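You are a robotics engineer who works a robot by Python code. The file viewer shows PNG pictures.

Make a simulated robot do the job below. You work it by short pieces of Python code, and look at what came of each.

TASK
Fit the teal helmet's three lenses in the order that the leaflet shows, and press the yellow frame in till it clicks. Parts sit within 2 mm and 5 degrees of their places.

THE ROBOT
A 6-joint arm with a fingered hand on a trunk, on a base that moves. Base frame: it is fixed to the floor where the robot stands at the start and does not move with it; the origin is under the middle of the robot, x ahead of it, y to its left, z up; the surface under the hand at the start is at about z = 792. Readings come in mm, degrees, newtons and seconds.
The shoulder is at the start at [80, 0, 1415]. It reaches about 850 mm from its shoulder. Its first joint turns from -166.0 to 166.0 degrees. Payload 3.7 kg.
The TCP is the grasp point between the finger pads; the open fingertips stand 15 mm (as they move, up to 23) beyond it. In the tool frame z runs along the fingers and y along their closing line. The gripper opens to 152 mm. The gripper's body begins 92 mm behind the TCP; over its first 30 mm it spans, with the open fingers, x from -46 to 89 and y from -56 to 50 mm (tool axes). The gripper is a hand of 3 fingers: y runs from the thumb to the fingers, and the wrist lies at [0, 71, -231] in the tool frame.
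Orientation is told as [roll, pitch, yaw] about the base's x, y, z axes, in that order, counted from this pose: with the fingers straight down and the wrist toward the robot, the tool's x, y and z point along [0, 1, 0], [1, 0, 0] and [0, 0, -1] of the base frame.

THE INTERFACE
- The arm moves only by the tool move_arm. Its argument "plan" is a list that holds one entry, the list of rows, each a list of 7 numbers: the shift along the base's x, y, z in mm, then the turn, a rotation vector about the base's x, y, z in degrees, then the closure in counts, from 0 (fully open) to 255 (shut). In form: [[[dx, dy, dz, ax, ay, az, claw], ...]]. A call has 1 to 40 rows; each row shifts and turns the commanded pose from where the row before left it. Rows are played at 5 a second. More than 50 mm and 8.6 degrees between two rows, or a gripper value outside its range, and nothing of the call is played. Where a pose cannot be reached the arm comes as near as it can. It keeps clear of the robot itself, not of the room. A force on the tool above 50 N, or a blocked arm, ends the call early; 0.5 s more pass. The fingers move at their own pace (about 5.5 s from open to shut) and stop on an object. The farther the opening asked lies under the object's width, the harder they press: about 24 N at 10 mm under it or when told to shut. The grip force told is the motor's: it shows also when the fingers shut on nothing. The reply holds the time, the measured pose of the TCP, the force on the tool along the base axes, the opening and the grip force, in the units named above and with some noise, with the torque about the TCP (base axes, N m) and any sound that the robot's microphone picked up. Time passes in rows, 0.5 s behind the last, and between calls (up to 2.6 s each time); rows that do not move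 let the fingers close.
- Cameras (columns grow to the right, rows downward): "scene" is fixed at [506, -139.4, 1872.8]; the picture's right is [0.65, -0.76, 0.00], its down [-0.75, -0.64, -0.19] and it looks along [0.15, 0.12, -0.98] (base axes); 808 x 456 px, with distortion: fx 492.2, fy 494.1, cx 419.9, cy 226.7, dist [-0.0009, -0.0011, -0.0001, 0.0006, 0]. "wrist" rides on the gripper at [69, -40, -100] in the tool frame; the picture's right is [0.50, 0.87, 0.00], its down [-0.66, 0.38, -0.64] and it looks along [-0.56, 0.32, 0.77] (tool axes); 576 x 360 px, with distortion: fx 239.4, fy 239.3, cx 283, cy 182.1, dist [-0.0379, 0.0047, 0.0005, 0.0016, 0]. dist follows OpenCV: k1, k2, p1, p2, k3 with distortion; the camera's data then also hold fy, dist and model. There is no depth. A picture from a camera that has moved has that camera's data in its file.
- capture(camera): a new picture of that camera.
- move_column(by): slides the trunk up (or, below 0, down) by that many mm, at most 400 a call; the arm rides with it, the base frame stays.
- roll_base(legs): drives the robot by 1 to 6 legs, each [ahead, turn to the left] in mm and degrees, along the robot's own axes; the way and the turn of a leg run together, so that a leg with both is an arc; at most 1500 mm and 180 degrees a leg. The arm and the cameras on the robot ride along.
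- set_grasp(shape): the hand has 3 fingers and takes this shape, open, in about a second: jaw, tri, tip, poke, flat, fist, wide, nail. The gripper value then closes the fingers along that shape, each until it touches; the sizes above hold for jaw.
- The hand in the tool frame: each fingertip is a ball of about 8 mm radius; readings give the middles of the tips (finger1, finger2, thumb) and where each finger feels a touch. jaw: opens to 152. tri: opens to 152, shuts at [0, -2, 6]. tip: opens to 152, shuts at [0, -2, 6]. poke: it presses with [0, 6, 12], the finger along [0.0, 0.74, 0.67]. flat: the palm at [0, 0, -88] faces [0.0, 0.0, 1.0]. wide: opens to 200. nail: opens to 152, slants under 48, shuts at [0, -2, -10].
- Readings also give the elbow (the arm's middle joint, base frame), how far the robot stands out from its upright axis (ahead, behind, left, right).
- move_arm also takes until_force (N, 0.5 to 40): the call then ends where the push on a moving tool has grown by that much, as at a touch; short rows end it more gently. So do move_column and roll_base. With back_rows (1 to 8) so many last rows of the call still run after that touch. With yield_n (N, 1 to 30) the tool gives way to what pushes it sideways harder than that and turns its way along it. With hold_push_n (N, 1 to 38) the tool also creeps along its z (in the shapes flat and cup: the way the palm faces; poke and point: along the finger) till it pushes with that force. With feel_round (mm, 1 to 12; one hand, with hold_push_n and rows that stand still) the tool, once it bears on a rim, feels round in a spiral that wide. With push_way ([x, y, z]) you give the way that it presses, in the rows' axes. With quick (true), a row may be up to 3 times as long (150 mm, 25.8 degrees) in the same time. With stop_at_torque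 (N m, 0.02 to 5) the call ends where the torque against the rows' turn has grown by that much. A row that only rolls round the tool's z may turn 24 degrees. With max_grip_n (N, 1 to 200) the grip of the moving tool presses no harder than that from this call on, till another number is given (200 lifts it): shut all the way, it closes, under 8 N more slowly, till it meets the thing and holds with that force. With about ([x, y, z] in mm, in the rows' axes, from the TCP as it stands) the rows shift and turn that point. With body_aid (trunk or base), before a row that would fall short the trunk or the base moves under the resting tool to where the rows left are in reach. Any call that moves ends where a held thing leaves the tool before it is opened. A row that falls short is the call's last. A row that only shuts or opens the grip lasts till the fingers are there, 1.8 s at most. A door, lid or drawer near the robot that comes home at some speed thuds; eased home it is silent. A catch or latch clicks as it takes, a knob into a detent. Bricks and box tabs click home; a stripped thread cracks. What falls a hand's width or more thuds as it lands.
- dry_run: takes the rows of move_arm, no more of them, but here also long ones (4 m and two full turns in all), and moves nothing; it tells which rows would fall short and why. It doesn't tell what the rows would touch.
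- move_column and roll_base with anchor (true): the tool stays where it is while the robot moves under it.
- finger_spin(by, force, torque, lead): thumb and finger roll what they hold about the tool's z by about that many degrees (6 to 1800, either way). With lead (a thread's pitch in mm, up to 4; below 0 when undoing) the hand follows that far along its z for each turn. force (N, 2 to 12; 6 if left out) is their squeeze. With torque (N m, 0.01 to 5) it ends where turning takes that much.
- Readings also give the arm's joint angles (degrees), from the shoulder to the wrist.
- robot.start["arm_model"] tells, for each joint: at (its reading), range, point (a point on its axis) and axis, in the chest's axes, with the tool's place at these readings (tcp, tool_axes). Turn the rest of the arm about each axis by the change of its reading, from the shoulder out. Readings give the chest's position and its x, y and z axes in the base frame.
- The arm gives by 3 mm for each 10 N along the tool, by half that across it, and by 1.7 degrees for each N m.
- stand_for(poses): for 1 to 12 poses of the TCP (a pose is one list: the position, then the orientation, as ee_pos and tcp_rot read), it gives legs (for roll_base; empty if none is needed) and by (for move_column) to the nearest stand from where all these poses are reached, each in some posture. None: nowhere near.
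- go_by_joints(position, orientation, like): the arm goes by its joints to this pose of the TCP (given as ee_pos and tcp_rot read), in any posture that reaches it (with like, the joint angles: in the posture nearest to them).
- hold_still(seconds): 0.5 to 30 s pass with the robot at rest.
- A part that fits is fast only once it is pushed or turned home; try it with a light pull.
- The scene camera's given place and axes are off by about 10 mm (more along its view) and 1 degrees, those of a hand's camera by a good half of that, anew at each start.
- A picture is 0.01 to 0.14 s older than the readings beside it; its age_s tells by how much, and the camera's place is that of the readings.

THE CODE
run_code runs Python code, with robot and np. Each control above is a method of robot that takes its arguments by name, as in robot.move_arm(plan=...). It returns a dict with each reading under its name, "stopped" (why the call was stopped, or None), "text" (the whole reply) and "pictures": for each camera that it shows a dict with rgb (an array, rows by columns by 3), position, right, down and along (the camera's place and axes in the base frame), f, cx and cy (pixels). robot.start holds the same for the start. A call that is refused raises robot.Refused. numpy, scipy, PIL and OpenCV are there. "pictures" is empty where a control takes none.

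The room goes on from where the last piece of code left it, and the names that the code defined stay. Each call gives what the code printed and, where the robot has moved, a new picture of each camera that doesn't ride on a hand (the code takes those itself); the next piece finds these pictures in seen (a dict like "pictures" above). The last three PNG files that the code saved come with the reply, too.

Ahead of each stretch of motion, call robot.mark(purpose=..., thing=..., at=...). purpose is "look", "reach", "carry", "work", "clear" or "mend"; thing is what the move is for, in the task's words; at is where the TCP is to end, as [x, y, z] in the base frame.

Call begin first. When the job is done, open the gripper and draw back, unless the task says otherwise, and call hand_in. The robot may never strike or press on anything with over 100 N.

Request:
begin()

```text
The code runs in /workdir/runs/start0.
clock: 0.0
ee_pos: [488.6, -348.9, 1062.7]
tcp_rot: [0.0, 0.1, 0.0]
force: [0.1, 0.9, 0.2]
torque: [0.01, -0.01, -0.05]
width: 151.9
finger_force: 0.0
shape: jaw
fingertips: [[72.5, 42.9, 5.4], [-72.8, 42.2, 6.0], [-0.5, -84.1, 6.8]]
joint angles: [36.0, 77.5, 0.0, 2.3, -24.0, -112.1, -38.6]
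elbow: [357.5, -200.7, 1375.7]
trunk travel left (down, up): [-775.0, 65.0]
robot x, y, heading: [0.6, -3.0, -0.1]
stands out: [621.0, 268.0, 304.0, 433.0]
chest position: [-0.5, 0.4, 1414.4]
chest axes: [[1.0, 0.0, 0.0], [0.0, 1.0, 0.0001], [0.0, -0.0001, 1.0]]
at 0 s; pictures: scene
```

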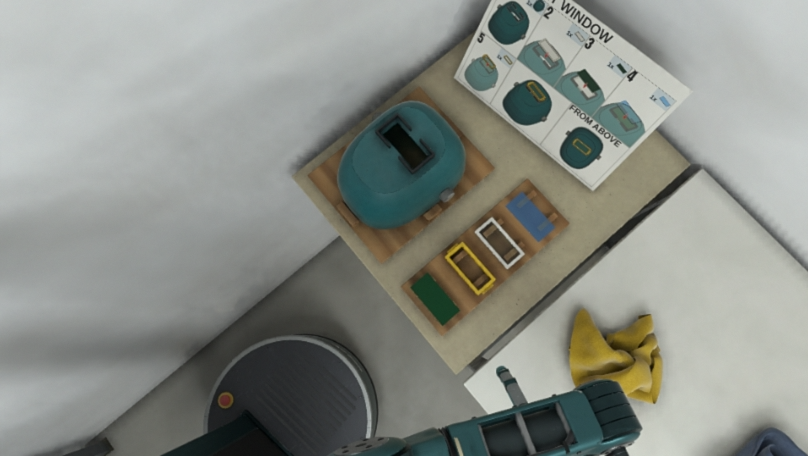

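```python
from PIL import Image
import cv2
print(robot.start.keys())
print({k:v for k,v in robot.start.items() if k not in('pictures','text')})
p=robot.start['pictures']['scene']
print({k:v for k,v in p.items() if k!='rgb'})
ims=[robot.capture(camera='scene') for i in range(8)]
print(ims[0].keys()); print(ims[0].get('text'))
```

```text
dict_keys(['stopped', 'text', 'clock', 'ee_pos', 'tcp_rot', 'force', 'torque', 'width', 'finger_force', 'shape', 'fingertips', 'joint angles', 'elbow', 'trunk travel left (down, up)', 'robot x, y, heading', 'stands out', 'chest position', 'chest axes', 'pictures', 'arm_model'])
{'stopped': None, 'clock': 0.0, 'ee_pos': [488.6, -348.9, 1062.7], 'tcp_rot': [0.0, 0.1, 0.0], 'force': [0.1, 0.9, 0.2], 'torque': [0.01, -0.01, -0.05], 'width': 151.9, 'finger_force': 0.0, 'shape': 'jaw', 'fingertips': [[72.5, 42.9, 5.4], [-72.8, 42.2, 6.0], [-0.5, -84.1, 6.8]], 'joint angles': [36.0, 77.5, 0.0, 2.3, -24.0, -112.1, -38.6], 'elbow': [357.5, -200.7, 1375.7], 'trunk travel left (down, up)': [-775.0, 65.0], 'robot x, y, heading': [0.6, -3.0, -0.1], 'stands out': [621.0, 268.0, 304.0, 433.0], 'chest position': [-0.5, 0.4, 1414.4], 'chest axes': [[1.0, 0.0, 0.0], [0.0, 1.0, 0.0001], [0.0, -0.0001, 1.0]], 'arm_model': {'at': [35.98, 77.45, 0.0, 2.29, -24.04, -112.07, -38.59], 'range': [[-164.0, 164.0], [-66.0, 124.0], [0.0, 0.0], [2.0, 147.0], [-164.0, 164.0], [-115.0, 55.0], [-172.0, 172.0]], 'point': [[79.9, 0.2, 98.3], [79.9, 0.2, 0.1], [160.8, -58.5, -22.2], [355.7, -200.0, -39.8], [417.4, -244.7, -89.2], [559.1, -347.6, -120.9], [514.1, -347.6, -174.5]], 'axis': [[0.0, -0.0001, -1.0], [-0.5874, -0.8093, 0.0001], [0.0, 0.0, 0.0], [-0.5874, -0.8093, 0.0001], [0.7963, -0.5781, -0.178], [-0.4778, -0.7816, 0.401], [-0.6429, 0.0001, -0.7659]], 'slides':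 [False, False, False, False, False, False, False], 'tcp': [488.3, -347.6, -351.5], 'tool_axes': [[0.0001, 1.0, 0.0001], [1.0, -0.0001, -0.0002], [-0.0002, 0.0001, -1.0]]}}
{'position': array([ 506. , -139.4, 1872.8]), 'right': array([ 0.6486, -0.7612,  0.    ]), 'down': array([-0.7471, -0.6366, -0.191 ]), 'along': array([ 0.1454,  0.1239, -0.9816]), 'f': 492.2, 'cx': 419.9, 'cy': 226.7, 'fy': 494.1, 'dist': array([-0.0009, -0.0011, -0.0001,  0.0006,  0.    ]), 'model': 'radial', 'age_s': 0.133}
dict_keys(['stopped', 'text', 'taken', 'pictures'])
taken
at 0 s; pictures: none, as the robot has not moved
```

```python
def grab(cam,n=8):
    ps=[robot.capture(camera=cam)['pictures'][cam] for i in range(n)]
    p=dict(ps[-1]); p['rgb']=np.mean([q['rgb'].astype(float) for q in ps],0)
    for k in ('position','right','down','along'): p[k]=np.mean([q[k] for q in ps],0)
    return p
def crop(p,box,s,name):
    a=np.clip(p['rgb'] if isinstance(p,dict) else p,0,255).astype(np.uint8)
    x0,y0,x1,y1=box
    im=Image.fromarray(a[y0:y1,x0:x1]).resize(((x1-x0)*s,(y1-y0)*s),Image.BICUBIC); im.save(name); return im
S0=grab('scene',16)
crop(S0,(445,0,700,200),5,'a.png')
crop(S0,(390,165,580,345),6,'b.png')
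crop(S0,(300,75,500,270),5,'c.png')
```

```text
at 0 s; pictures: a.png, b.png, c.png
```

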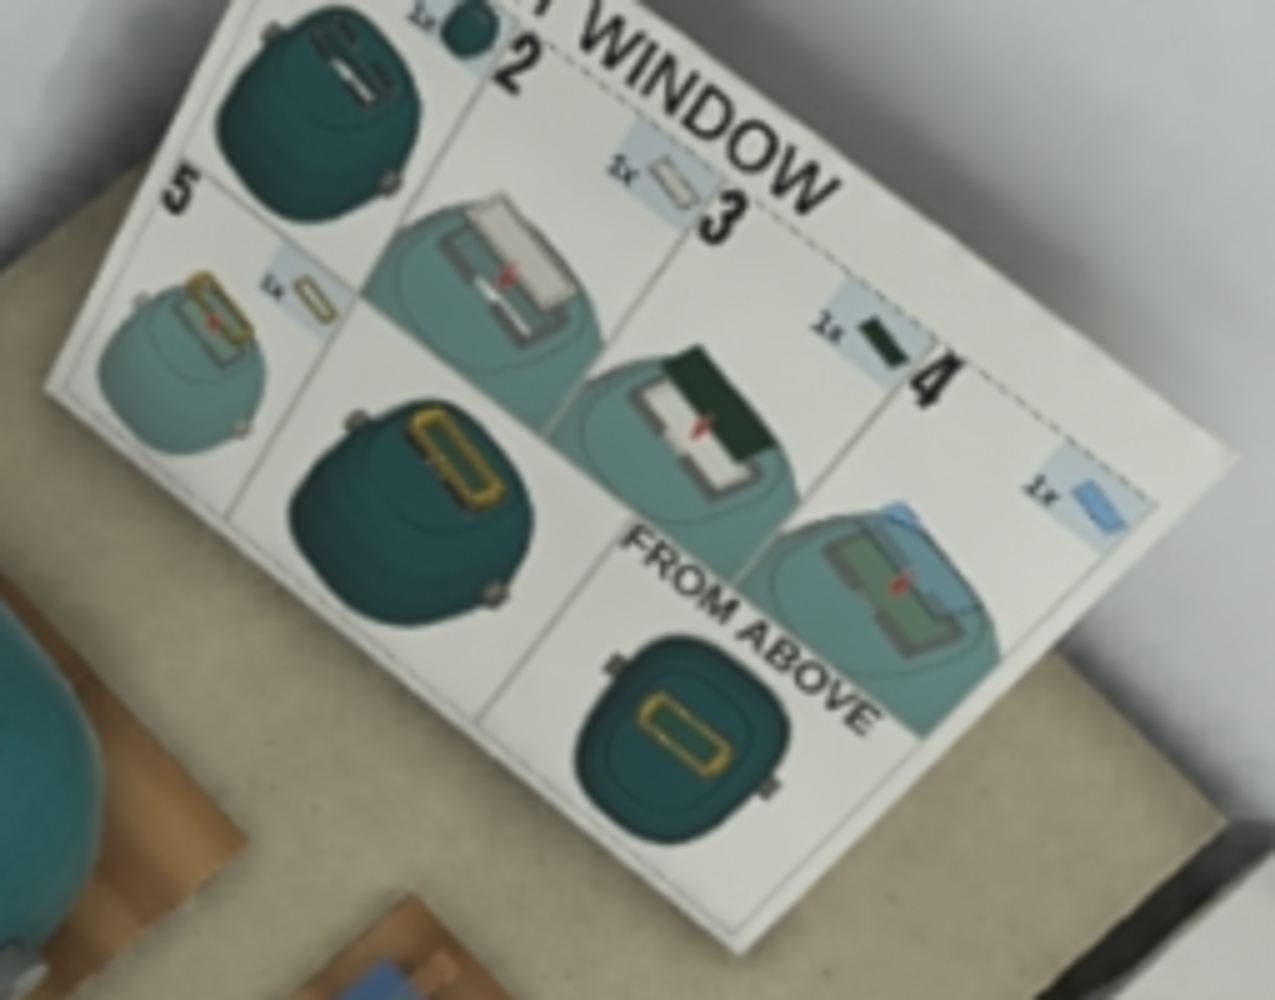

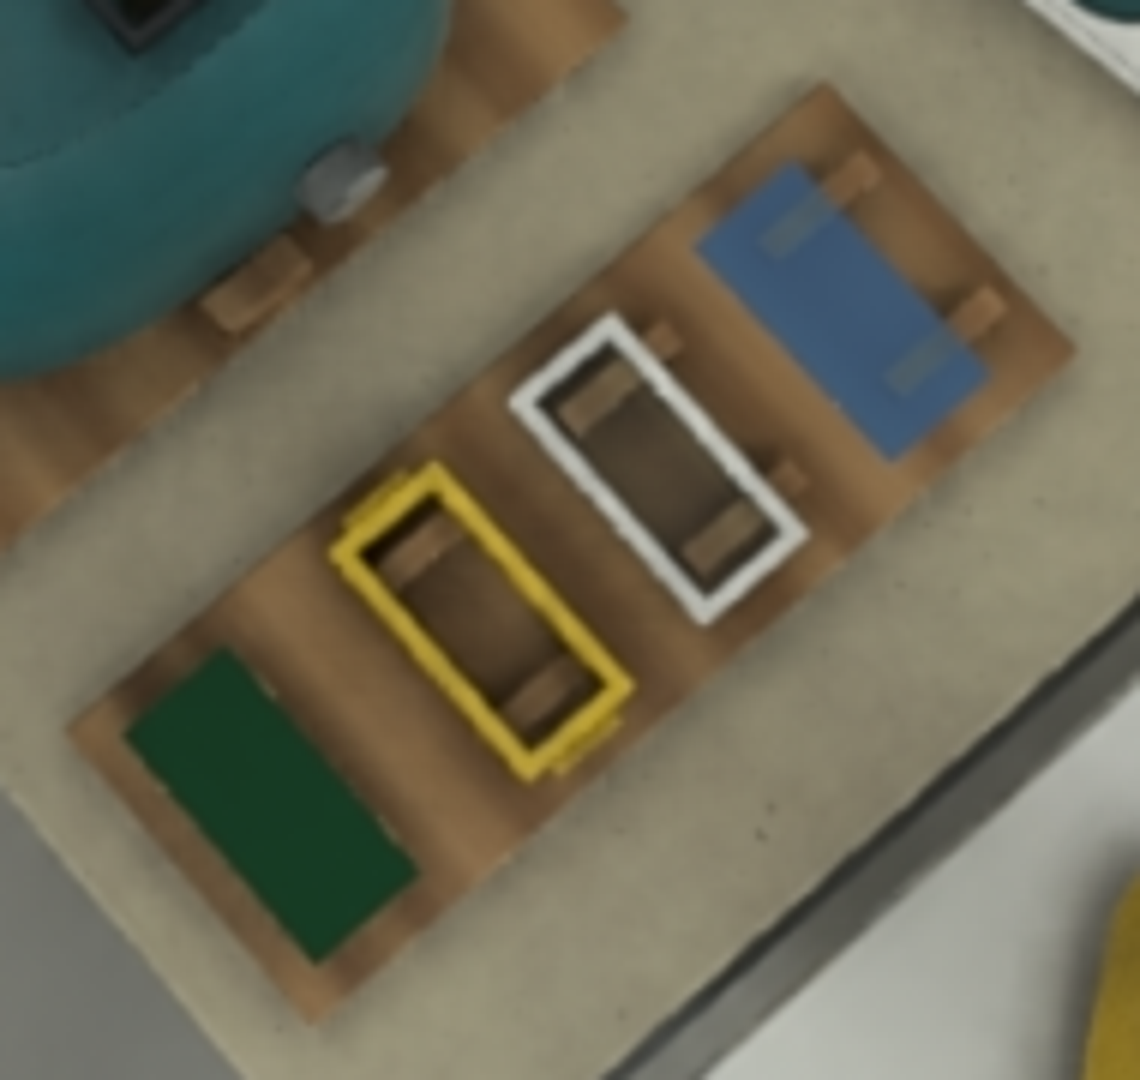

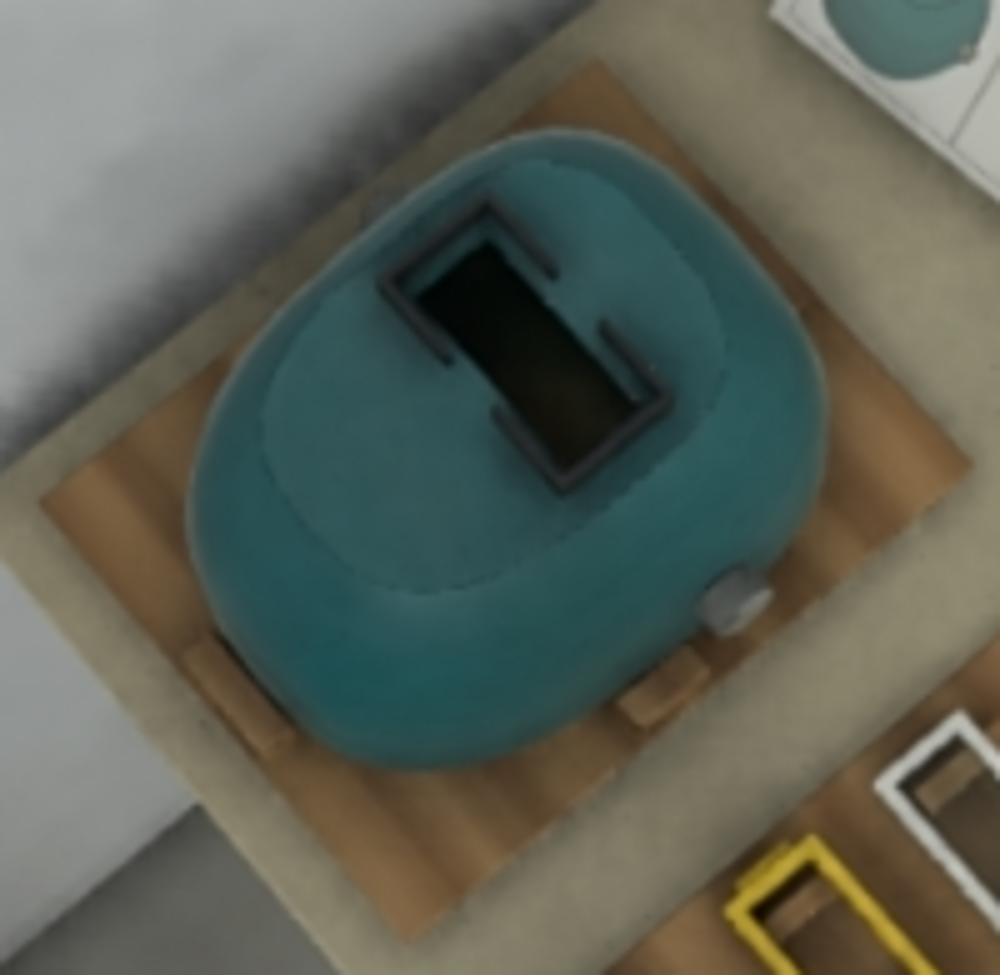

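```python
W0=grab('wrist',8)
print({k:v for k,v in W0.items() if k!='rgb'})
crop(W0,(0,0,576,360),2,'a.png')
def K(p): return np.array([[p['f'],0,p['cx']],[0,p['fy'],p['cy']],[0,0,1]])
def Rc(p):
    R=np.array([p['right'],p['down'],p['along']],float)
    u,s,vt=np.linalg.svd(R); return u@vt
def proj(p,P):
    P=np.atleast_2d(np.array(P,float)); Q=(P-p['position'])@Rc(p).T
    x=Q[:,0]/Q[:,2];y=Q[:,1]/Q[:,2];k1,k2,p1,p2,k3=p['dist'];r2=x*x+y*y
    f=1+k1*r2+k2*r2**2+k3*r2**3
    xd=x*f+2*p1*x*y+p2*(r2+2*x*x); yd=y*f+p1*(r2+2*y*y)+2*p2*x*y
    return np.stack([xd*p['f']+p['cx'],yd*p['fy']+p['cy']],1)
def ray(p,uv):
    uv=np.atleast_2d(np.array(uv,float))
    n=cv2.undistortPointsIter(uv.reshape(-1,1,2),K(p),np.array(p['dist'],float),None,None,(3,50,1e-9)).reshape(-1,2)
    d=np.c_[n,np.ones(len(n))]@Rc(p); return d/np.linalg.norm(d,axis=1)[:,None]
def onz(p,uv,z):
    d=ray(p,uv); t=(z-p['position'][2])/d[:,2]; return p['position']+d*t[:,None]
def top(p,z,x0,x1,y0,y1,s,name=None,grid=50):
    # picture: up = +x, left=+y
    xs=np.arange(x1,x0,-1/s); ys=np.arange(y1,y0,-1/s)
    X,Y=np.meshgrid(xs,ys,indexing='ij')
    uv=proj(p,np.c_[X.ravel(),Y.ravel(),np.full(X.size,z)]).reshape(*X.shape,2).astype(np.float32)
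    a=cv2.remap(p['rgb'].astype(np.float32),uv[...,0],uv[...,1],cv2.INTER_CUBIC)
    a=np.clip(a,0,255).astype(np.uint8).copy()
    if grid:
        for x in np.arange(np.ceil(x0/grid)*grid,x1,grid):
            r=int((x1-x)*s); 
            cv2.putText(a,str(int(x)),(2,r),0,0.45,(255,0,0),1)
            for y in np.arange(np.ceil(y0/grid)*grid,y1,grid):
                c=int((y1-y)*s); cv2.drawMarker(a,(c,r),(255,0,0),0,6,1)
        for y in np.arange(np.ceil(y0/grid)*grid,y1,grid):
            cv2.putText(a,str(int(y)),(int((y1-y)*s),12),0,0.45,(255,0,0),1)
    if name: Image.fromarray(a).save(name)
    return a
top(S0,792,350,1150,-450,400,1.3,'b.png');
```

```text
{'position': array([ 448.9, -279.4, 1163.9]), 'right': array([ 8.655e-01,  5.009e-01, -3.000e-04]), 'down': array([ 0.3832, -0.6616,  0.6446]), 'along': array([ 0.3227, -0.558 , -0.7645]), 'f': 239.4, 'cx': 283.0, 'cy': 182.1, 'fy': 239.3, 'dist': array([-0.0379,  0.0047,  0.0005,  0.0016,  0.    ]), 'model': 'radial', 'age_s': 0.112}
at 0 s; pictures: a.png, b.png
```

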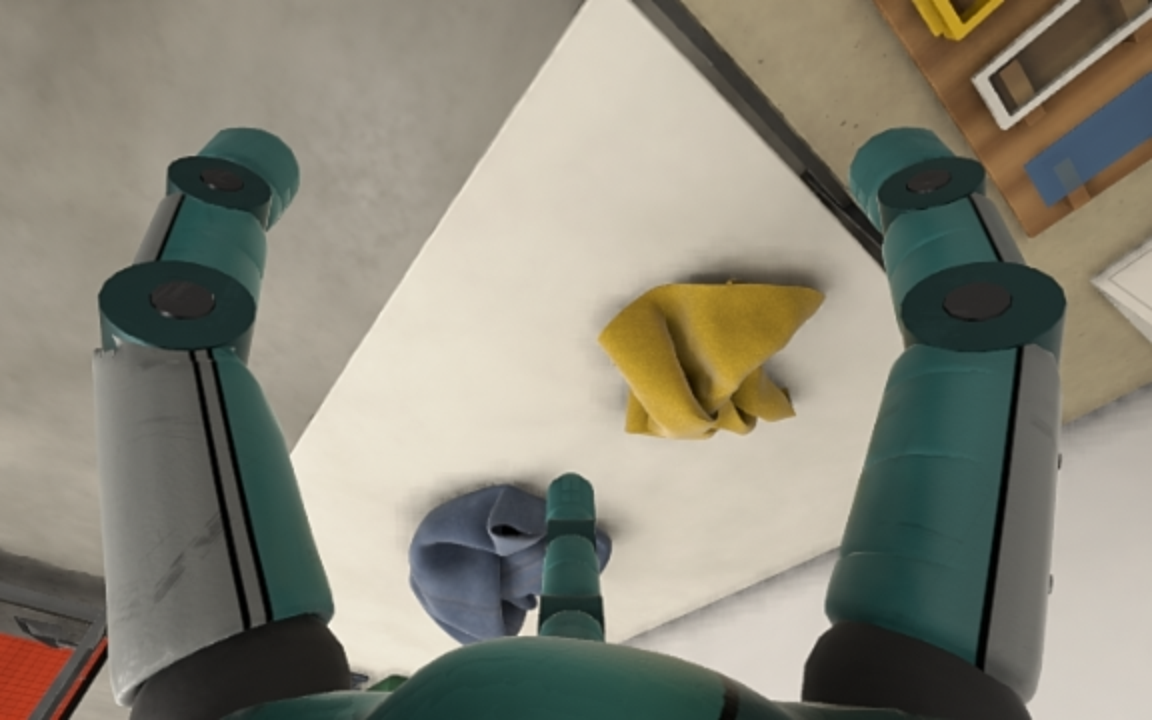

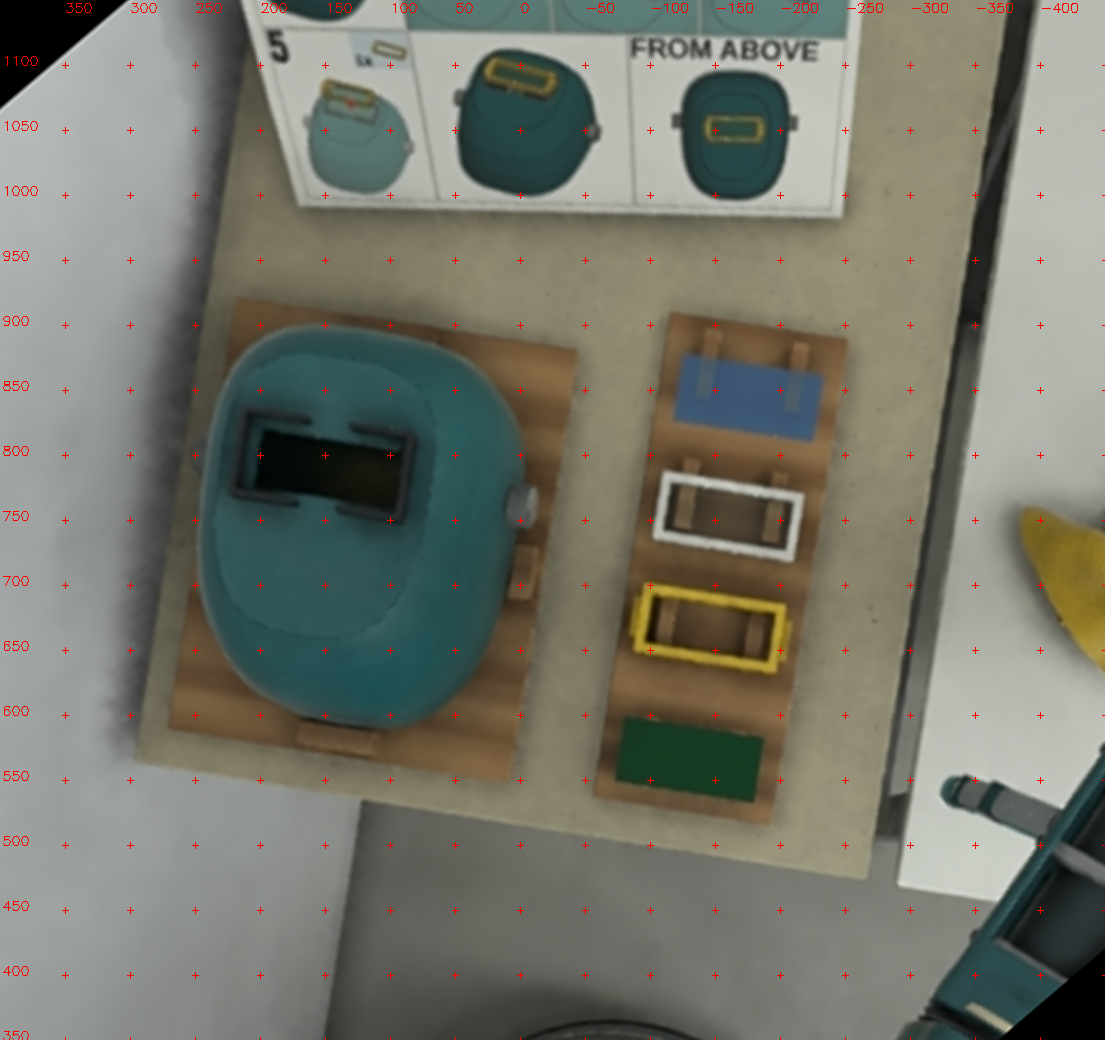

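```python
crop(W0,(420,0,576,180),6,'a.png')
crop(W0,(40,50,180,200),6,'b.png')
crop(S0,(400,350,660,456),5,'c.png')
def tri(obs):
    A=np.zeros((3,3));b=np.zeros(3)
    for p,uv in obs:
        d=ray(p,uv)[0];M=np.eye(3)-np.outer(d,d);A+=M;b+=M@p['position']
    P=np.linalg.solve(A,b)
    return P,[np.round(proj(p,P)[0]-uv,1) for p,uv in obs]
def sc(x,y,box,s): return np.array([box[0]+(x+.5)/s-.5,box[1]+(y+.5)/s-.5])
B=(390,165)
print('white near right',tri([(S0,sc(703,626,B,6)),(W0,sc(971,78,(0,0),2))]))
print('white far right',tri([(S0,sc(809,535,B,6)),(W0,sc(1004,129,(0,0),2))]))
print('blue near right',tri([(S0,sc(893,463,B,6)),(W0,sc(1024,165,(0,0),2))]))
print('blue far right',tri([(S0,sc(991,376,B,6)),(W0,sc(1049,206,(0,0),2))]))
print('board far right',tri([(S0,sc(1076,350,B,6)),(W0,sc(1030,235,(0,0),2))]))
print('leaflet',tri([(S0,sc(740,956,(445,0),5)),(W0,sc(1092,280,(0,0),2))]))
print('cloth',tri([(S0,np.array([583,307])),(W0,sc(824,292,(0,0),2))]))
```

```text
white near right (array([ 708.94019414, -199.67500413,  812.03147987]), [array([-4.7, -0.7]), array([-2.9,  8.5])])
white far right (array([ 759.8650221 , -207.0886453 ,  811.22939131]), [array([-5.1, -1.1]), array([-3.8,  8.5])])
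blue near right (array([ 801.628835  , -213.35498346,  807.02205658]), [array([-5.4, -1.4]), array([-4.4,  8.3])])
blue far right (array([ 850.9069781 , -220.5463725 ,  807.05597985]), [array([-5.4, -1.7]), array([-4.7,  7.6])])
board far right (array([ 886.64106401, -239.85743363,  786.09537349]), [array([-5.5, -1.9]), array([-4.6,  7. ])])
leaflet (array([ 979.10452896, -234.66104162,  790.48931477]), [array([-5.8, -2.1]), array([-5.1,  6.7])])
cloth (array([ 756.80380252, -369.89578694,  804.82815639]), [array([-5.5, -3.9]), array([-4.9,  6.4])])
at 0 s; pictures: a.png, b.png, c.png
```

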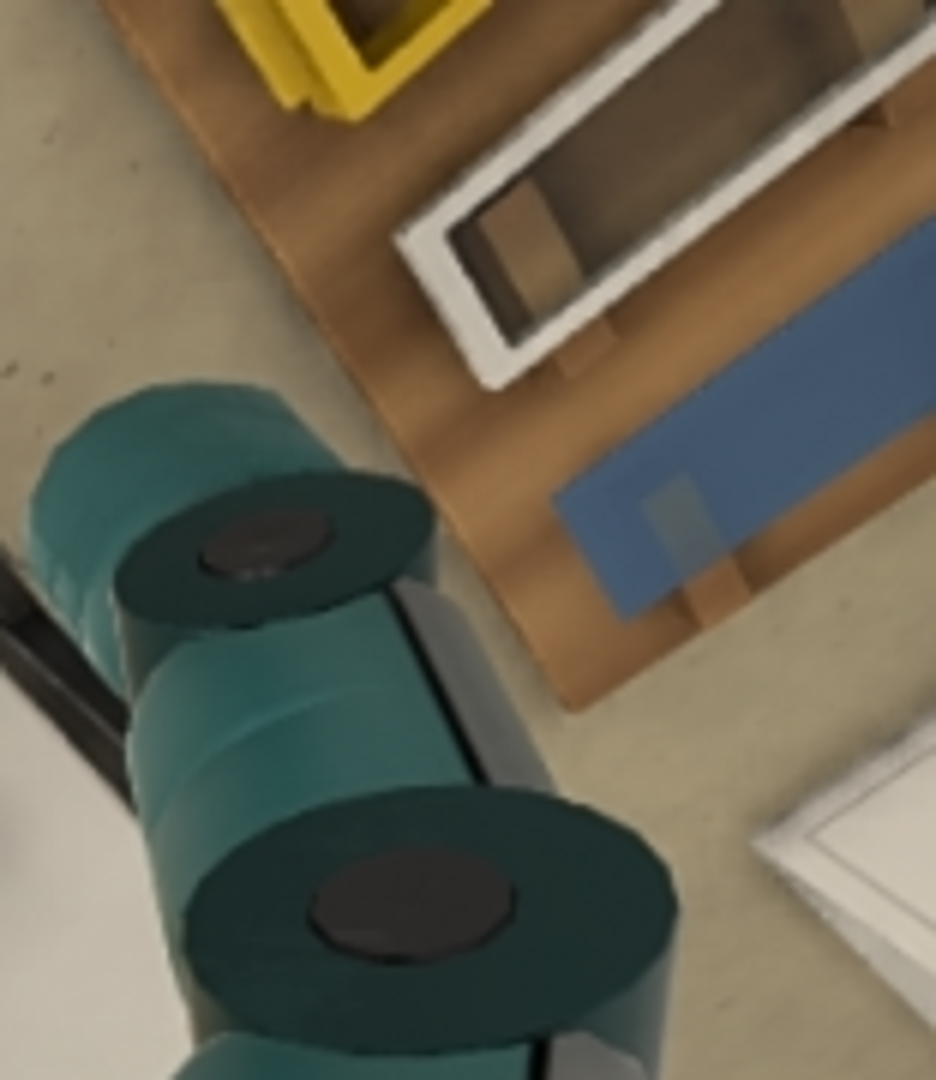

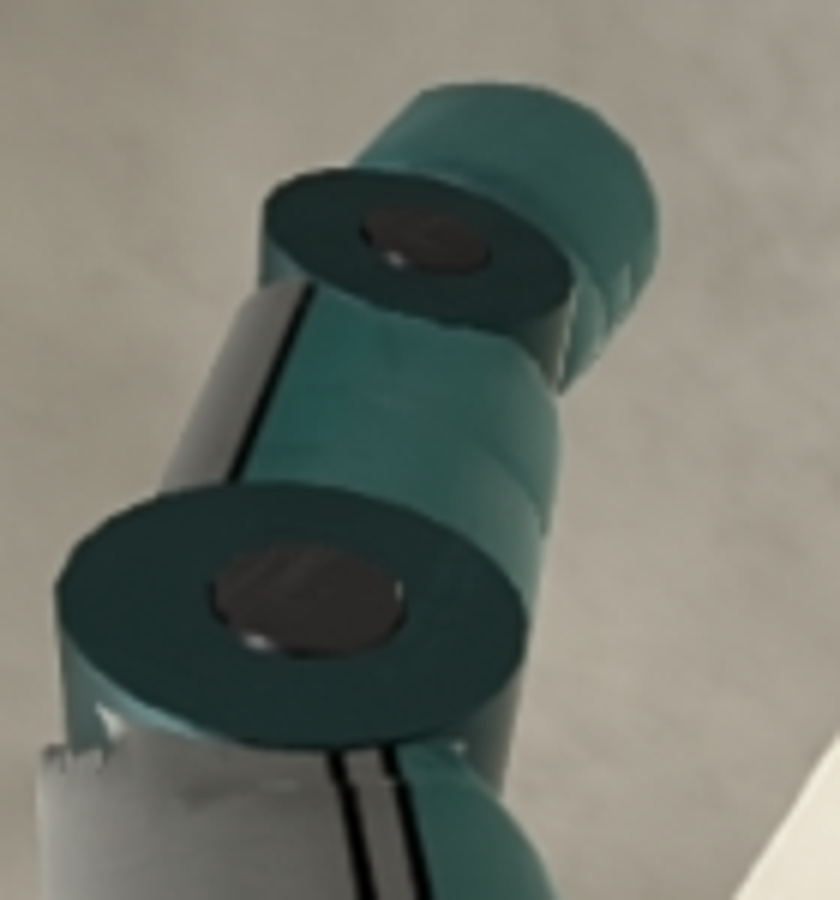

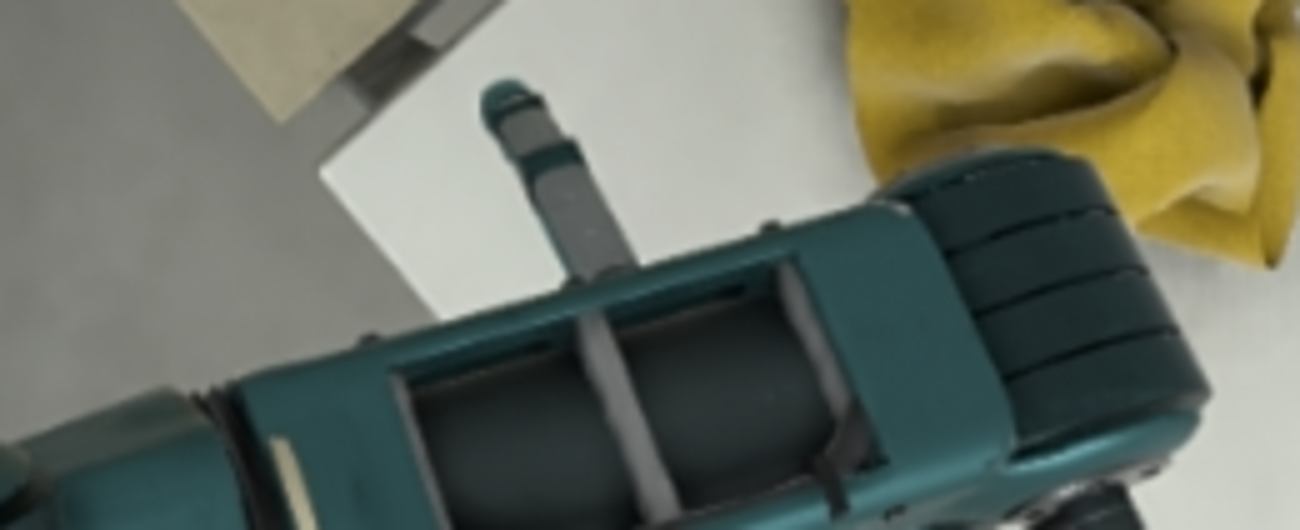

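```python
from scipy.spatial.transform import Rotation as Rot
from scipy.optimize import least_squares
np.set_printoptions(precision=2,suppress=True,linewidth=160)
AM=robot.start['arm_model']
R0=np.array([[0,1,0],[1,0,0],[0,0,-1.]]).T
def Rt(rpy): return Rot.from_euler('xyz',rpy,degrees=True).as_matrix()@R0
def rpy(R): return Rot.from_matrix(R@R0.T).as_euler('xyz',degrees=True)
def fk(q):
    p=np.array(AM['tcp']);R=np.array(AM['tool_axes']).T
    for i in range(6,-1,-1):
        if i==2: continue
        a=np.array(AM['axis'][i]);a/=np.linalg.norm(a);c=np.array(AM['point'][i])
        M=Rot.from_rotvec(a*np.radians(q[i]-AM['at'][i])).as_matrix()
        p=c+M@(p-c);R=M@R
    return p,R
idx=[0,1,3,4,5,6]; rg=np.array(AM['range'])[idx]
def ik(p,R,chest,q0):
    def f(x):
        q=np.zeros(7);q[idx]=x;pp,RR=fk(q)
        return np.r_[pp+chest-p,200*Rot.from_matrix(RR@R.T).as_rotvec()]
    s=least_squares(f,np.clip(np.array(q0,float),rg[:,0]+.01,rg[:,1]-.01),bounds=(rg[:,0],rg[:,1]))
    return s.x,np.linalg.norm(s.fun)
pts={'white':[750,-158,825],'green':[567,-130,825],'blue':[840,-172,825],'frame':[665,-145,825],'pocket':[765,125,930],'above':[765,125,1000]}
for yaw in (52,112,172,-128,-68):
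  for ch in ([190,0,1300],):
    print(yaw,ch)
    for k,p in pts.items():
        out=[]
        for q0 in ([0,60,60,0,-60,0],[0,60,60,80,-40,120],[0,60,60,-80,-40,-120],[0,60,60,0,30,170],[0,60,60,0,30,-170]):
            x,e=ik(np.array(p),Rt([0,0,yaw]),np.array(ch),q0)
            if e<1 and not any(np.abs(x-o).max()<2 for o in out): out.append(x)
        print('  ',k,[np.round(o) for o in out])
print(onz(S0,[[375,400],[300,335],[205,420],[350,360],[240,355]],250))
print(onz(S0,[[375,400],[300,335],[205,420],[350,360],[240,355]],320))
crop(W0,(250,225,320,330),8,'a.png')
crop(S0,(60,300,480,456),3,'b.png')
```

```text
52 [190, 0, 1300]
   white [array([  11.,   47.,   43.,  -37., -107.,  -69.])]
   green []
   blue []
   frame []
   pocket []
   above []
112 [190, 0, 1300]
   white [array([  12.,   30.,   75.,  -33.,  -82., -126.])]
   green [array([  13.,   -0.,  120.,  -32.,  -93., -135.])]
   blue [array([  11.,   57.,   22.,  -38.,  -60., -109.]), array([ 11.,  64.,   5., 138.,  53.,  78.])]
   frame [array([  12.,   15.,   99.,  -32.,  -89., -131.])]
   pocket [array([ -22.,   43.,   75.,  -43., -110., -108.])]
   above []
172 [190, 0, 1300]
   white [array([ 20.,  25.,  83.,   8., -69., 168.])]
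   green [array([ 28.,  -4., 123.,  13., -81., 163.])]
   blue [array([ 18.,  44.,  48.,   8., -53., 167.])]
   frame [array([ 23.,  11., 105.,  10., -77., 167.])]
   pocket [array([ -18.,   33.,   94.,  -16.,  -90., -160.])]
   above [array([ -18.,   40.,   98.,  -16., -100., -163.])]
-128 [190, 0, 1300]
   white [array([ 26.,  35.,  67.,  39., -91., 106.])]
   green [array([  36.,    5.,  113.,   43., -110.,  110.])]
   blue []
   frame [array([  30.,   20.,   92.,   40., -101.,  110.])]
   pocket [array([ -9.,  35.,  91.,  26., -93., 146.])]
   above [array([  -9.,   41.,   95.,   27., -103.,  151.])]
-68 [190, 0, 1300]
   white [array([  24.,   56.,   22.,   28., -108.,   46.])]
   green []
   blue []
   frame []
   pocket []
   above []
[[ 233.65 -185.77  250.  ]
 [ 226.06  129.88  250.  ]
 [-155.83  179.17  250.  ]
 [ 272.88  -44.76  250.  ]
 [  55.83  233.47  250.  ]]
[[ 245.4  -183.77  320.  ]
 [ 238.13  118.26  320.  ]
 [-127.28  165.43  320.  ]
 [ 282.93  -48.84  320.  ]
 [  75.24  217.39  320.  ]]
at 0 s; pictures: a.png, b.png
```

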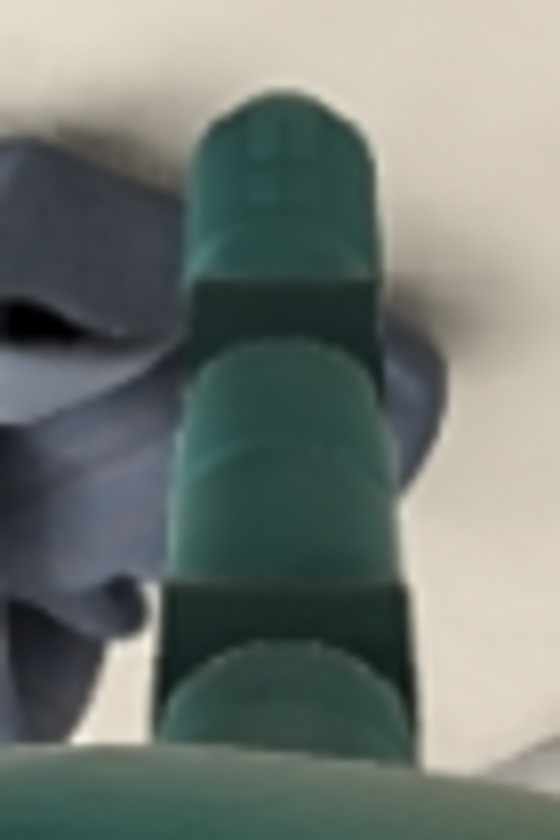

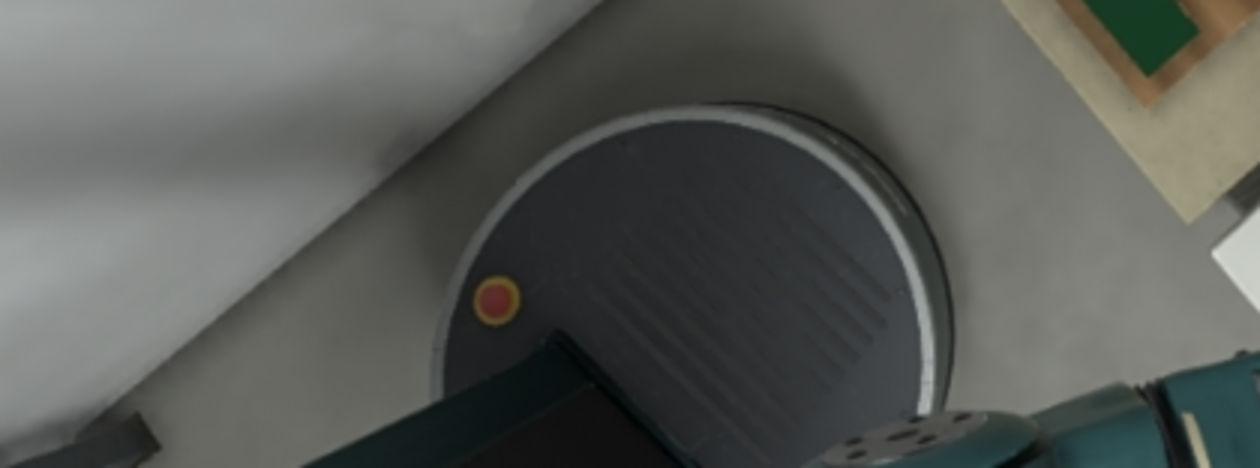

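```python
print('wall floor line',onz(S0,[[60+600/3,300],[60+110/3,300+410/3]],0))
print('table front',onz(S0,[[294,174],[456,374]],780))
def Rg(ang,tilt=0,roll=0,yaw_off=120):
    # ang: azimuth of the part's short axis; tilt>0 lowers the near side
    Z=Rot.from_euler('z',ang,degrees=True).as_matrix()
    return Z@Rot.from_euler('y',-tilt,degrees=True).as_matrix()@Rot.from_euler('x',roll,degrees=True).as_matrix()@Rt([0,0,yaw_off])
poses={'white':([765,-160,815],0),'green':([578,-130,815],0),'greenup':([578,-130,870],0),'blue':([855,-175,810],0),'pocket':([772,121,915],0),'above':([772,121,960],0),'ptilt':([772,121,915],14),'abt':([772,121,990],14)}
res=[]
for bx in (170,190,210):
  for by in (0,-20,-40):
    for cz in (1240,1270,1300,1330,1360):
        m=[];Q=[]
        for k,(p,t) in poses.items():
            x,e=ik(np.array(p),Rg(-8,t),np.array([bx,by-10,cz]),[0,30,75,-35,-85,-120])
            m.append(-e if e>0.5 else min(x[4]+115,x[2]-2));Q.append(x)
        res.append((min(m),bx,by,cz,np.round(m)))
res.sort(key=lambda r:-r[0])
for r in res[:12]: print(r)
print(robot.stand_for(poses=[list(map(float,p))+list(map(float,rpy(Rg(-8,t)))) for p,t in poses.values()])['text'])
```

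```text
wall floor line [[ 178.92  373.99    0.  ]
 [-550.61  484.12    0.  ]]
table front [[ 573.21  300.14  780.  ]
 [ 474.61 -267.46  780.  ]]
(np.float64(-3.775279172198106), 210, 0, 1300, array([34., 23., 12., 19.,  4., -4., 10.,  2.]))
(np.float64(-4.364850228034393), 190, -40, 1270, array([28., 14.,  3., 16.,  4., -4.,  8.,  1.]))
(np.float64(-4.533756010559623), 190, 0, 1270, array([31., 17.,  7., -3.,  4., -5.,  9.,  2.]))
(np.float64(-4.639994617866225), 210, -20, 1300, array([32., 21., 11., 25.,  4., -5.,  9.,  1.]))
(np.float64(-4.817234476969048), 210, -40, 1300, array([30., 19.,  9., 28.,  4., -5.,  9.,  1.]))
(np.float64(-4.824999355289245), 190, -20, 1270, array([29., 16.,  5., -1.,  4., -5.,  8.,  1.]))
(np.float64(-5.102683942745422), 210, -40, 1330, array([36., 24., 14., -5.,  8.,  2., 12.,  4.]))
(np.float64(-5.238755974046736), 170, -40, 1240, array([26.,  9., -3., -5.,  4., -1.,  8.,  1.]))
(np.float64(-6.745435727688767), 210, -20, 1330, array([37., 27., 16., -7.,  8.,  2., 13.,  4.]))
(np.float64(-6.797442258172808), 170, -20, 1240, array([27., 11.,  1., -7.,  4., -3.,  8.,  1.]))
(np.float64(-8.134423741981143), 190, -40, 1300, array([33., 19.,  9., -8.,  7.,  2., 11.,  3.]))
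(np.float64(-8.8037543519025), 170, 0, 1240, array([29., 12.,  2., -9.,  4., -3.,  8.,  1.]))
legs: None
by: None
at 0 s; pictures: scene
```

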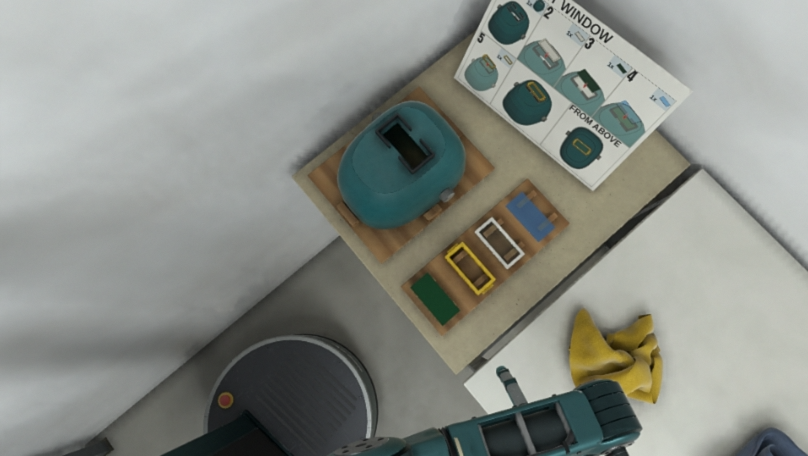

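```python
def Rb(ang,roll=16,tilt=0): return Rg(ang,tilt,roll,150)
def tips(r,z=6): return np.array([[r*.866,r*.5,z],[-r*.866,r*.5,z],[0,-r,z]])
print((Rb(-8)@tips(38.7).T).T, rpy(Rb(-8)))
PM=(tips(38.7)[0]+tips(38.7)[2])/2
poses={'white':[753,-160,810],'whiteup':[753,-160,950],'green':[567,-130,810],'greenup':[567,-130,900],'blue':[843,-175,808],'pocket':[762,121,905],'above':[762,121,960]}
for bx,by in ((170,-10),(200,-20)):
    for cz in (1240,1270,1300,1330,1370,1415):
        m=[];Q=[]
        for k,p in poses.items():
            x,e=ik(np.array(p)-Rb(-8)@PM,Rb(-8),np.array([bx,by-10,cz]),[0,30,75,-35,-85,-120])
            m.append(-e if e>0.5 else min(x[4]+115,x[2]-2,172-abs(x[5])));Q.append(x)
        print(bx,by,cz,np.round(m))
        if cz==1300: print(np.round(Q))
```

```text
[[-35.55 -12.12 -11.1 ]
 [  5.41  38.48   4.9 ]
 [ 30.83 -21.45 -11.1 ]] [-13.95  -7.92 142.97]
170 -10 1240 [ 17.  11.  12. -12.  18.  14.   7.]
170 -10 1270 [17. 15. 12.  3. 19. 19. 11.]
170 -10 1300 [17. 17. 12. 10. 11. 24. 15.]
[[  18.   30.   74.    0.  -70. -155.]
 [  18.   38.   91.    0.  -95. -155.]
 [  24.   -0.  119.    4.  -84. -160.]
 [  24.    8.  131.    4. -105. -159.]
 [  17.   60.   13.   -1.  -39. -153.]
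 [ -17.   36.   85.  -19.  -91. -126.]
 [ -17.   40.   90.  -19. -100. -129.]]
170 -10 1330 [ 17.  17.  11.  12. -10.  28.  20.]
170 -10 1370 [ 17.  17.  11.  12. -25.  36.  26.]
170 -10 1415 [ 17.  17.  10.  11. -45.  44.  34.]
200 -20 1240 [ 17.   6.  12. -19.  18.  10.   2.]
200 -20 1270 [17. 11. 11.  1. 18. 15.  6.]
200 -20 1300 [17. 15. 11.  8. 19. 19. 11.]
[[  18.   24.   84.    0.  -74. -155.]
 [  18.   34.  100.    0. -100. -155.]
 [  25.   -6.  124.    4.  -85. -161.]
 [  25.    3.  137.    4. -107. -160.]
 [  17.   43.   49.   -1.  -58. -153.]
 [ -19.   32.   93.  -20.  -96. -125.]
 [ -19.   37.   97.  -21. -104. -128.]]
200 -20 1330 [17. 17. 10. 12. 19. 24. 15.]
200 -20 1370 [17. 17. 10. 11. -4. 31. 22.]
200 -20 1415 [ 17.  17.   9.  11. -24.  40.  30.]
at 0 s; pictures: none, as the robot has not moved
```

```python
ps=[robot.capture(camera='wrist')['pictures']['wrist'] for i in range(4)]
print([p['position'] for p in ps])
robot.mark(purpose='reach',thing='white lens',at=[635,-427,1062])
r=robot.roll_base(legs=[[200,-8]])
print(r['text'])
W1=grab('wrist');crop(W1,(0,0,576,360),2,'a.png')
S1=grab('scene');print(S1['position'],W1['position'])
LOG=[r]
```

```text
[array([ 448.9, -279.4, 1163.9]), array([ 448.9, -279.4, 1163.9]), array([ 448.9, -279.4, 1163.9]), array([ 448.9, -279.4, 1163.9])]
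clock: 1.8
ee_pos: [632.8, -425.4, 1064.0]
tcp_rot: [0.0, -0.1, -8.1]
force: [0.1, 0.5, 0.2]
torque: [0.0, 0.0, 0.01]
width: 151.9
finger_force: 0.0
shape: jaw
fingertips: [[72.5, 42.9, 5.4], [-72.8, 42.2, 6.0], [-0.5, -84.1, 6.8]]
joint angles: [36.0, 77.3, 0.0, 2.5, -24.1, -112.1, -38.6]
elbow: [522.3, -261.4, 1375.0]
trunk travel left (down, up): [-775.0, 65.0]
robot x, y, heading: [199.2, -14.2, -8.0]
stands out: [618.0, 268.0, 304.0, 433.0]
chest position: [197.1, -12.5, 1413.7]
chest axes: [[0.9903, -0.1391, 0.0027], [0.1391, 0.9903, -0.0003], [-0.0027, 0.0007, 1.0]]
[ 506.  -139.4 1872.8] [ 602.2 -352.9 1163.9]
at 2 s; pictures: scene, a.png
```

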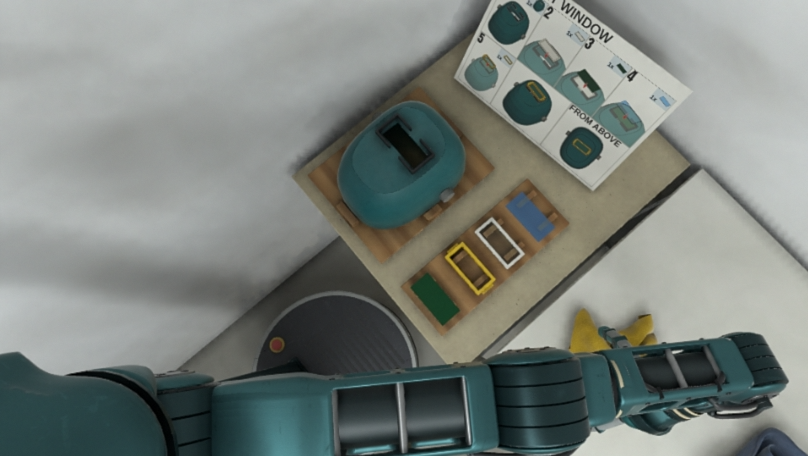

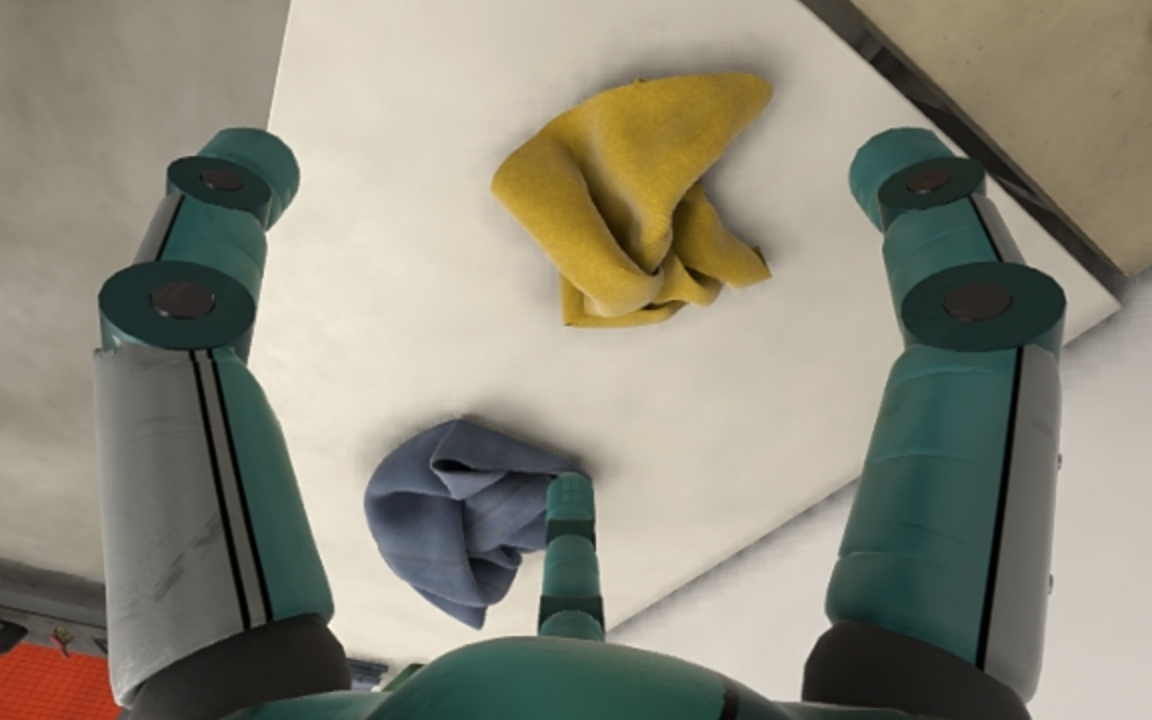

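```python
from scipy.spatial.transform import Slerp
CP=np.array(r['ee_pos']);CR=Rt(r['tcp_rot']);CC=0
def mkrows(way,step=30,ang=7.5,p=None,R=None,c=None):
    # way: list of (pos,R,claw[,n])
    p=CP.copy() if p is None else p;R=CR.copy() if R is None else R;c=CC if c is None else c
    rows=[]
    for w in way:
        p1=np.array(w[0],float);R1=w[1];c1=w[2]
        rv=np.degrees(Rot.from_matrix(R1@R.T).as_rotvec())
        n=max(1,int(np.ceil(max(np.linalg.norm(p1-p)/step,np.linalg.norm(rv)/ang))))
        if len(w)>3: n=w[3]
        for i in range(n): rows.append([float(v) for v in np.r_[(p1-p)/n,rv/n]]+[int(round(c+(c1-c)*(i+1)/n))])
        p,R,c=p1,R1,c1
    return rows
def simrows(rows,chest=None,show=True):
    L=LOG[-1];A=np.array(L['chest axes']).T;ch=np.array(L['chest position']) if chest is None else chest
    p=CP.copy();R=CR.copy();q=np.array(L['joint angles'])[idx]
    for w in rows:
        p=p+w[:3];R=Rot.from_rotvec(np.radians(w[3:6])).as_matrix()@R
        q,e=ik(A.T@(p-ch),A.T@R,np.zeros(3),q)
        if show: print(np.round(p),np.round(rpy(R)),w[6],np.round(q),round(e,1))
def play(rows,quiet=False,**kw):
    global CP,CR,CC
    r=robot.move_arm(plan=[rows],**kw);LOG.append(r)
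    for w in rows:
        CP=CP+w[:3];CR=Rot.from_rotvec(np.radians(w[3:6])).as_matrix()@CR;CC=w[6]
    if not quiet: print(r['text'])
    print('stopped',r['stopped'],'meas-cmd',np.array(r['ee_pos'])-CP,np.degrees(Rot.from_matrix(Rt(r['tcp_rot'])@CR.T).as_rotvec()))
    return r
def at(pm,R,PMx=None): return np.array(pm,float)-R@(PM if PMx is None else PMx)
R1=Rg(-8,4,8,85)
way=[([700,-280,1010],R1,40),(at([753,-175,950],Rb(-8)),Rb(-8),80)]
rows=mkrows(way);simrows(rows)
print(robot.dry_run(plan=[rows])['text'])
```

```text
[ 638. -413. 1060.] [ 0. -1. -1.] 3 [  34.   77.    2.  -26. -110.  -44.] 6.4
[ 644. -401. 1055.] [ 0. -2.  6.] 7 [  33.   76.    2.  -28. -108.  -49.] 12.9
[ 650. -389. 1050.] [ 0. -2. 13.] 10 [  31.   76.    2.  -30. -106.  -54.] 19.4
[ 655. -377. 1046.] [ 0. -3. 20.] 13 [  30.   75.    2.  -31. -103.  -59.] 25.8
[ 661. -365. 1042.] [ 0. -4. 27.] 17 [  28.   75.    2.  -32. -101.  -64.] 32.0
[ 666. -353. 1037.] [-0. -5. 35.] 20 [ 27.  74.   2. -33. -98. -68.] 38.1
[ 672. -341. 1032.] [-0. -6. 42.] 23 [ 25.  74.   2. -33. -95. -73.] 43.9
[ 678. -328. 1028.] [-1. -6. 49.] 27 [ 24.  73.   2. -34. -92. -78.] 49.4
[ 683. -316. 1024.] [-1. -7. 56.] 30 [ 23.  73.   2. -33. -89. -83.] 54.6
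[ 689. -304. 1019.] [-2. -7. 63.] 33 [ 21.  72.   2. -33. -86. -88.] 59.5
[ 694. -292. 1014.] [-3. -8. 70.] 37 [ 20.  72.   2. -32. -83. -93.] 64.0
[ 700. -280. 1010.] [-3. -8. 78.] 40 [ 19.  71.   2. -31. -80. -98.] 68.0
[ 706. -266. 1005.] [-4. -9. 85.] 44 [  18.   71.    2.  -29.  -76. -103.] 72.1
[ 712. -253.  999.] [-6. -9. 92.] 49 [  17.   70.    2.  -27.  -72. -109.] 75.5
[ 718. -239.  994.] [ -7. -10.  99.] 53 [  17.   70.    2.  -24.  -68. -115.] 78.1
[ 725. -226.  988.] [ -8. -10. 107.] 58 [  16.   69.    2.  -21.  -65. -122.] 80.0
[ 731. -212.  983.] [ -9. -10. 114.] 62 [  15.   69.    2.  -16.  -61. -129.] 80.9
[ 737. -199.  977.] [-11.  -9. 121.] 67 [  15.   68.    2.  -12.  -58. -137.] 81.0
[ 743. -185.  972.] [-12.  -9. 128.] 71 [  14.   67.    2.   -6.  -55. -146.] 80.1
[ 749. -172.  967.] [-13.  -9. 136.] 76 [  14.   67.    2.   -0.  -52. -155.] 78.2
[ 755. -158.  961.] [-14.  -8. 143.] 80 [  13.   66.    2.    6.  -50. -164.] 75.3
would fall short: row 1, 2, 3, 4, 5, 6, 7, 8, 9, 10, 11, 12, 13, 14, 15, 16, 17, 18, 19, 20, 21 (row 1: joint 3 at its end (1 is at the shoulder); short by 12.0 mm and 6.0 degrees; another posture of the arm reaches the last pose; with body_aid the robot looks for a place from which the rows are in reach)
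fingertips at the last pose, as now bent (base frame): [[681.0, -188.0, 943.0], [770.0, -78.0, 977.0], [825.0, -208.0, 943.0]]
at 2 s; pictures: scene
```

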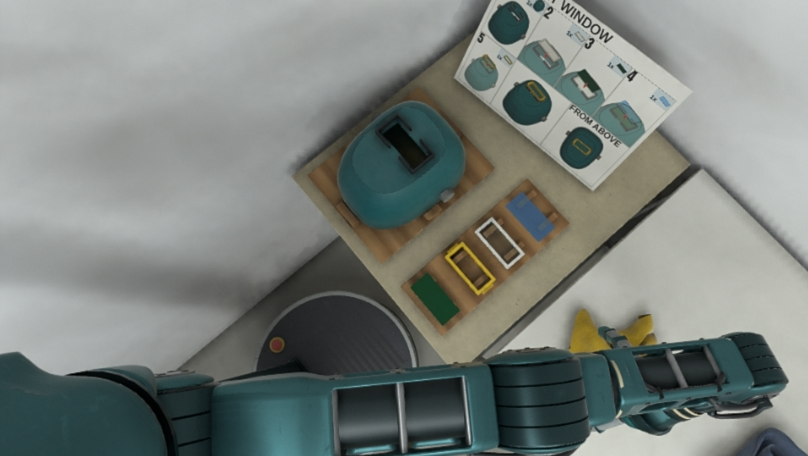

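```python
L=LOG[-1];A=np.array(L['chest axes']).T;ch=np.array(L['chest position'])
P1=np.array([715,-235,1010.])
q1,e=ik(A.T@(P1-ch),A.T@R1,np.zeros(3),[15,40,75,-30,-100,-100]);print(q1,e)
q0=np.array(L['joint angles'])[idx]
for t in np.linspace(0,1,6):
    q=np.zeros(7);q[idx]=q0+(q1-q0)*t;p,R=fk(q);print(A@p+ch,rpy(A@R))
for tl,ro,yo in ((8,10,95),(6,12,105),(10,10,90)):
    print(ik(A.T@(P1-ch),A.T@Rg(-8,tl,ro,yo),np.zeros(3),[15,40,75,-30,-100,-100]))
```

```text
[  13.74   34.07   84.83  -32.45 -107.48 -111.03] 1.3682400061958459e-13
[ 633.03 -425.26 1063.01] [-0.07 -0.14 -8.02]
[ 684.14 -400.05 1041.66] [ 1.65 -5.67  8.48]
[ 718.46 -363.71 1026.03] [ 1.37 -9.65 25.59]
[ 734.69 -320.99 1015.56] [ -0.2  -11.53  43.13]
[ 733.05 -276.65 1010.09] [ -2.1  -11.03  60.62]
[ 715.05 -235.02 1009.96] [-3.32 -8.3  77.52]
(array([  15.69,   29.82,   92.32,  -26.13, -101.36, -118.27]), np.float64(1.3111445047176576e-13))
(array([  17.14,   29.74,   92.58,  -20.87,  -98.1 , -127.08]), np.float64(4.887169649671716e-11))
(array([  15.74,   29.46,   92.89,  -26.88, -102.82, -113.72]), np.float64(3.709690163556976e-13))
at 2 s; pictures: none, as the robot has not moved
```

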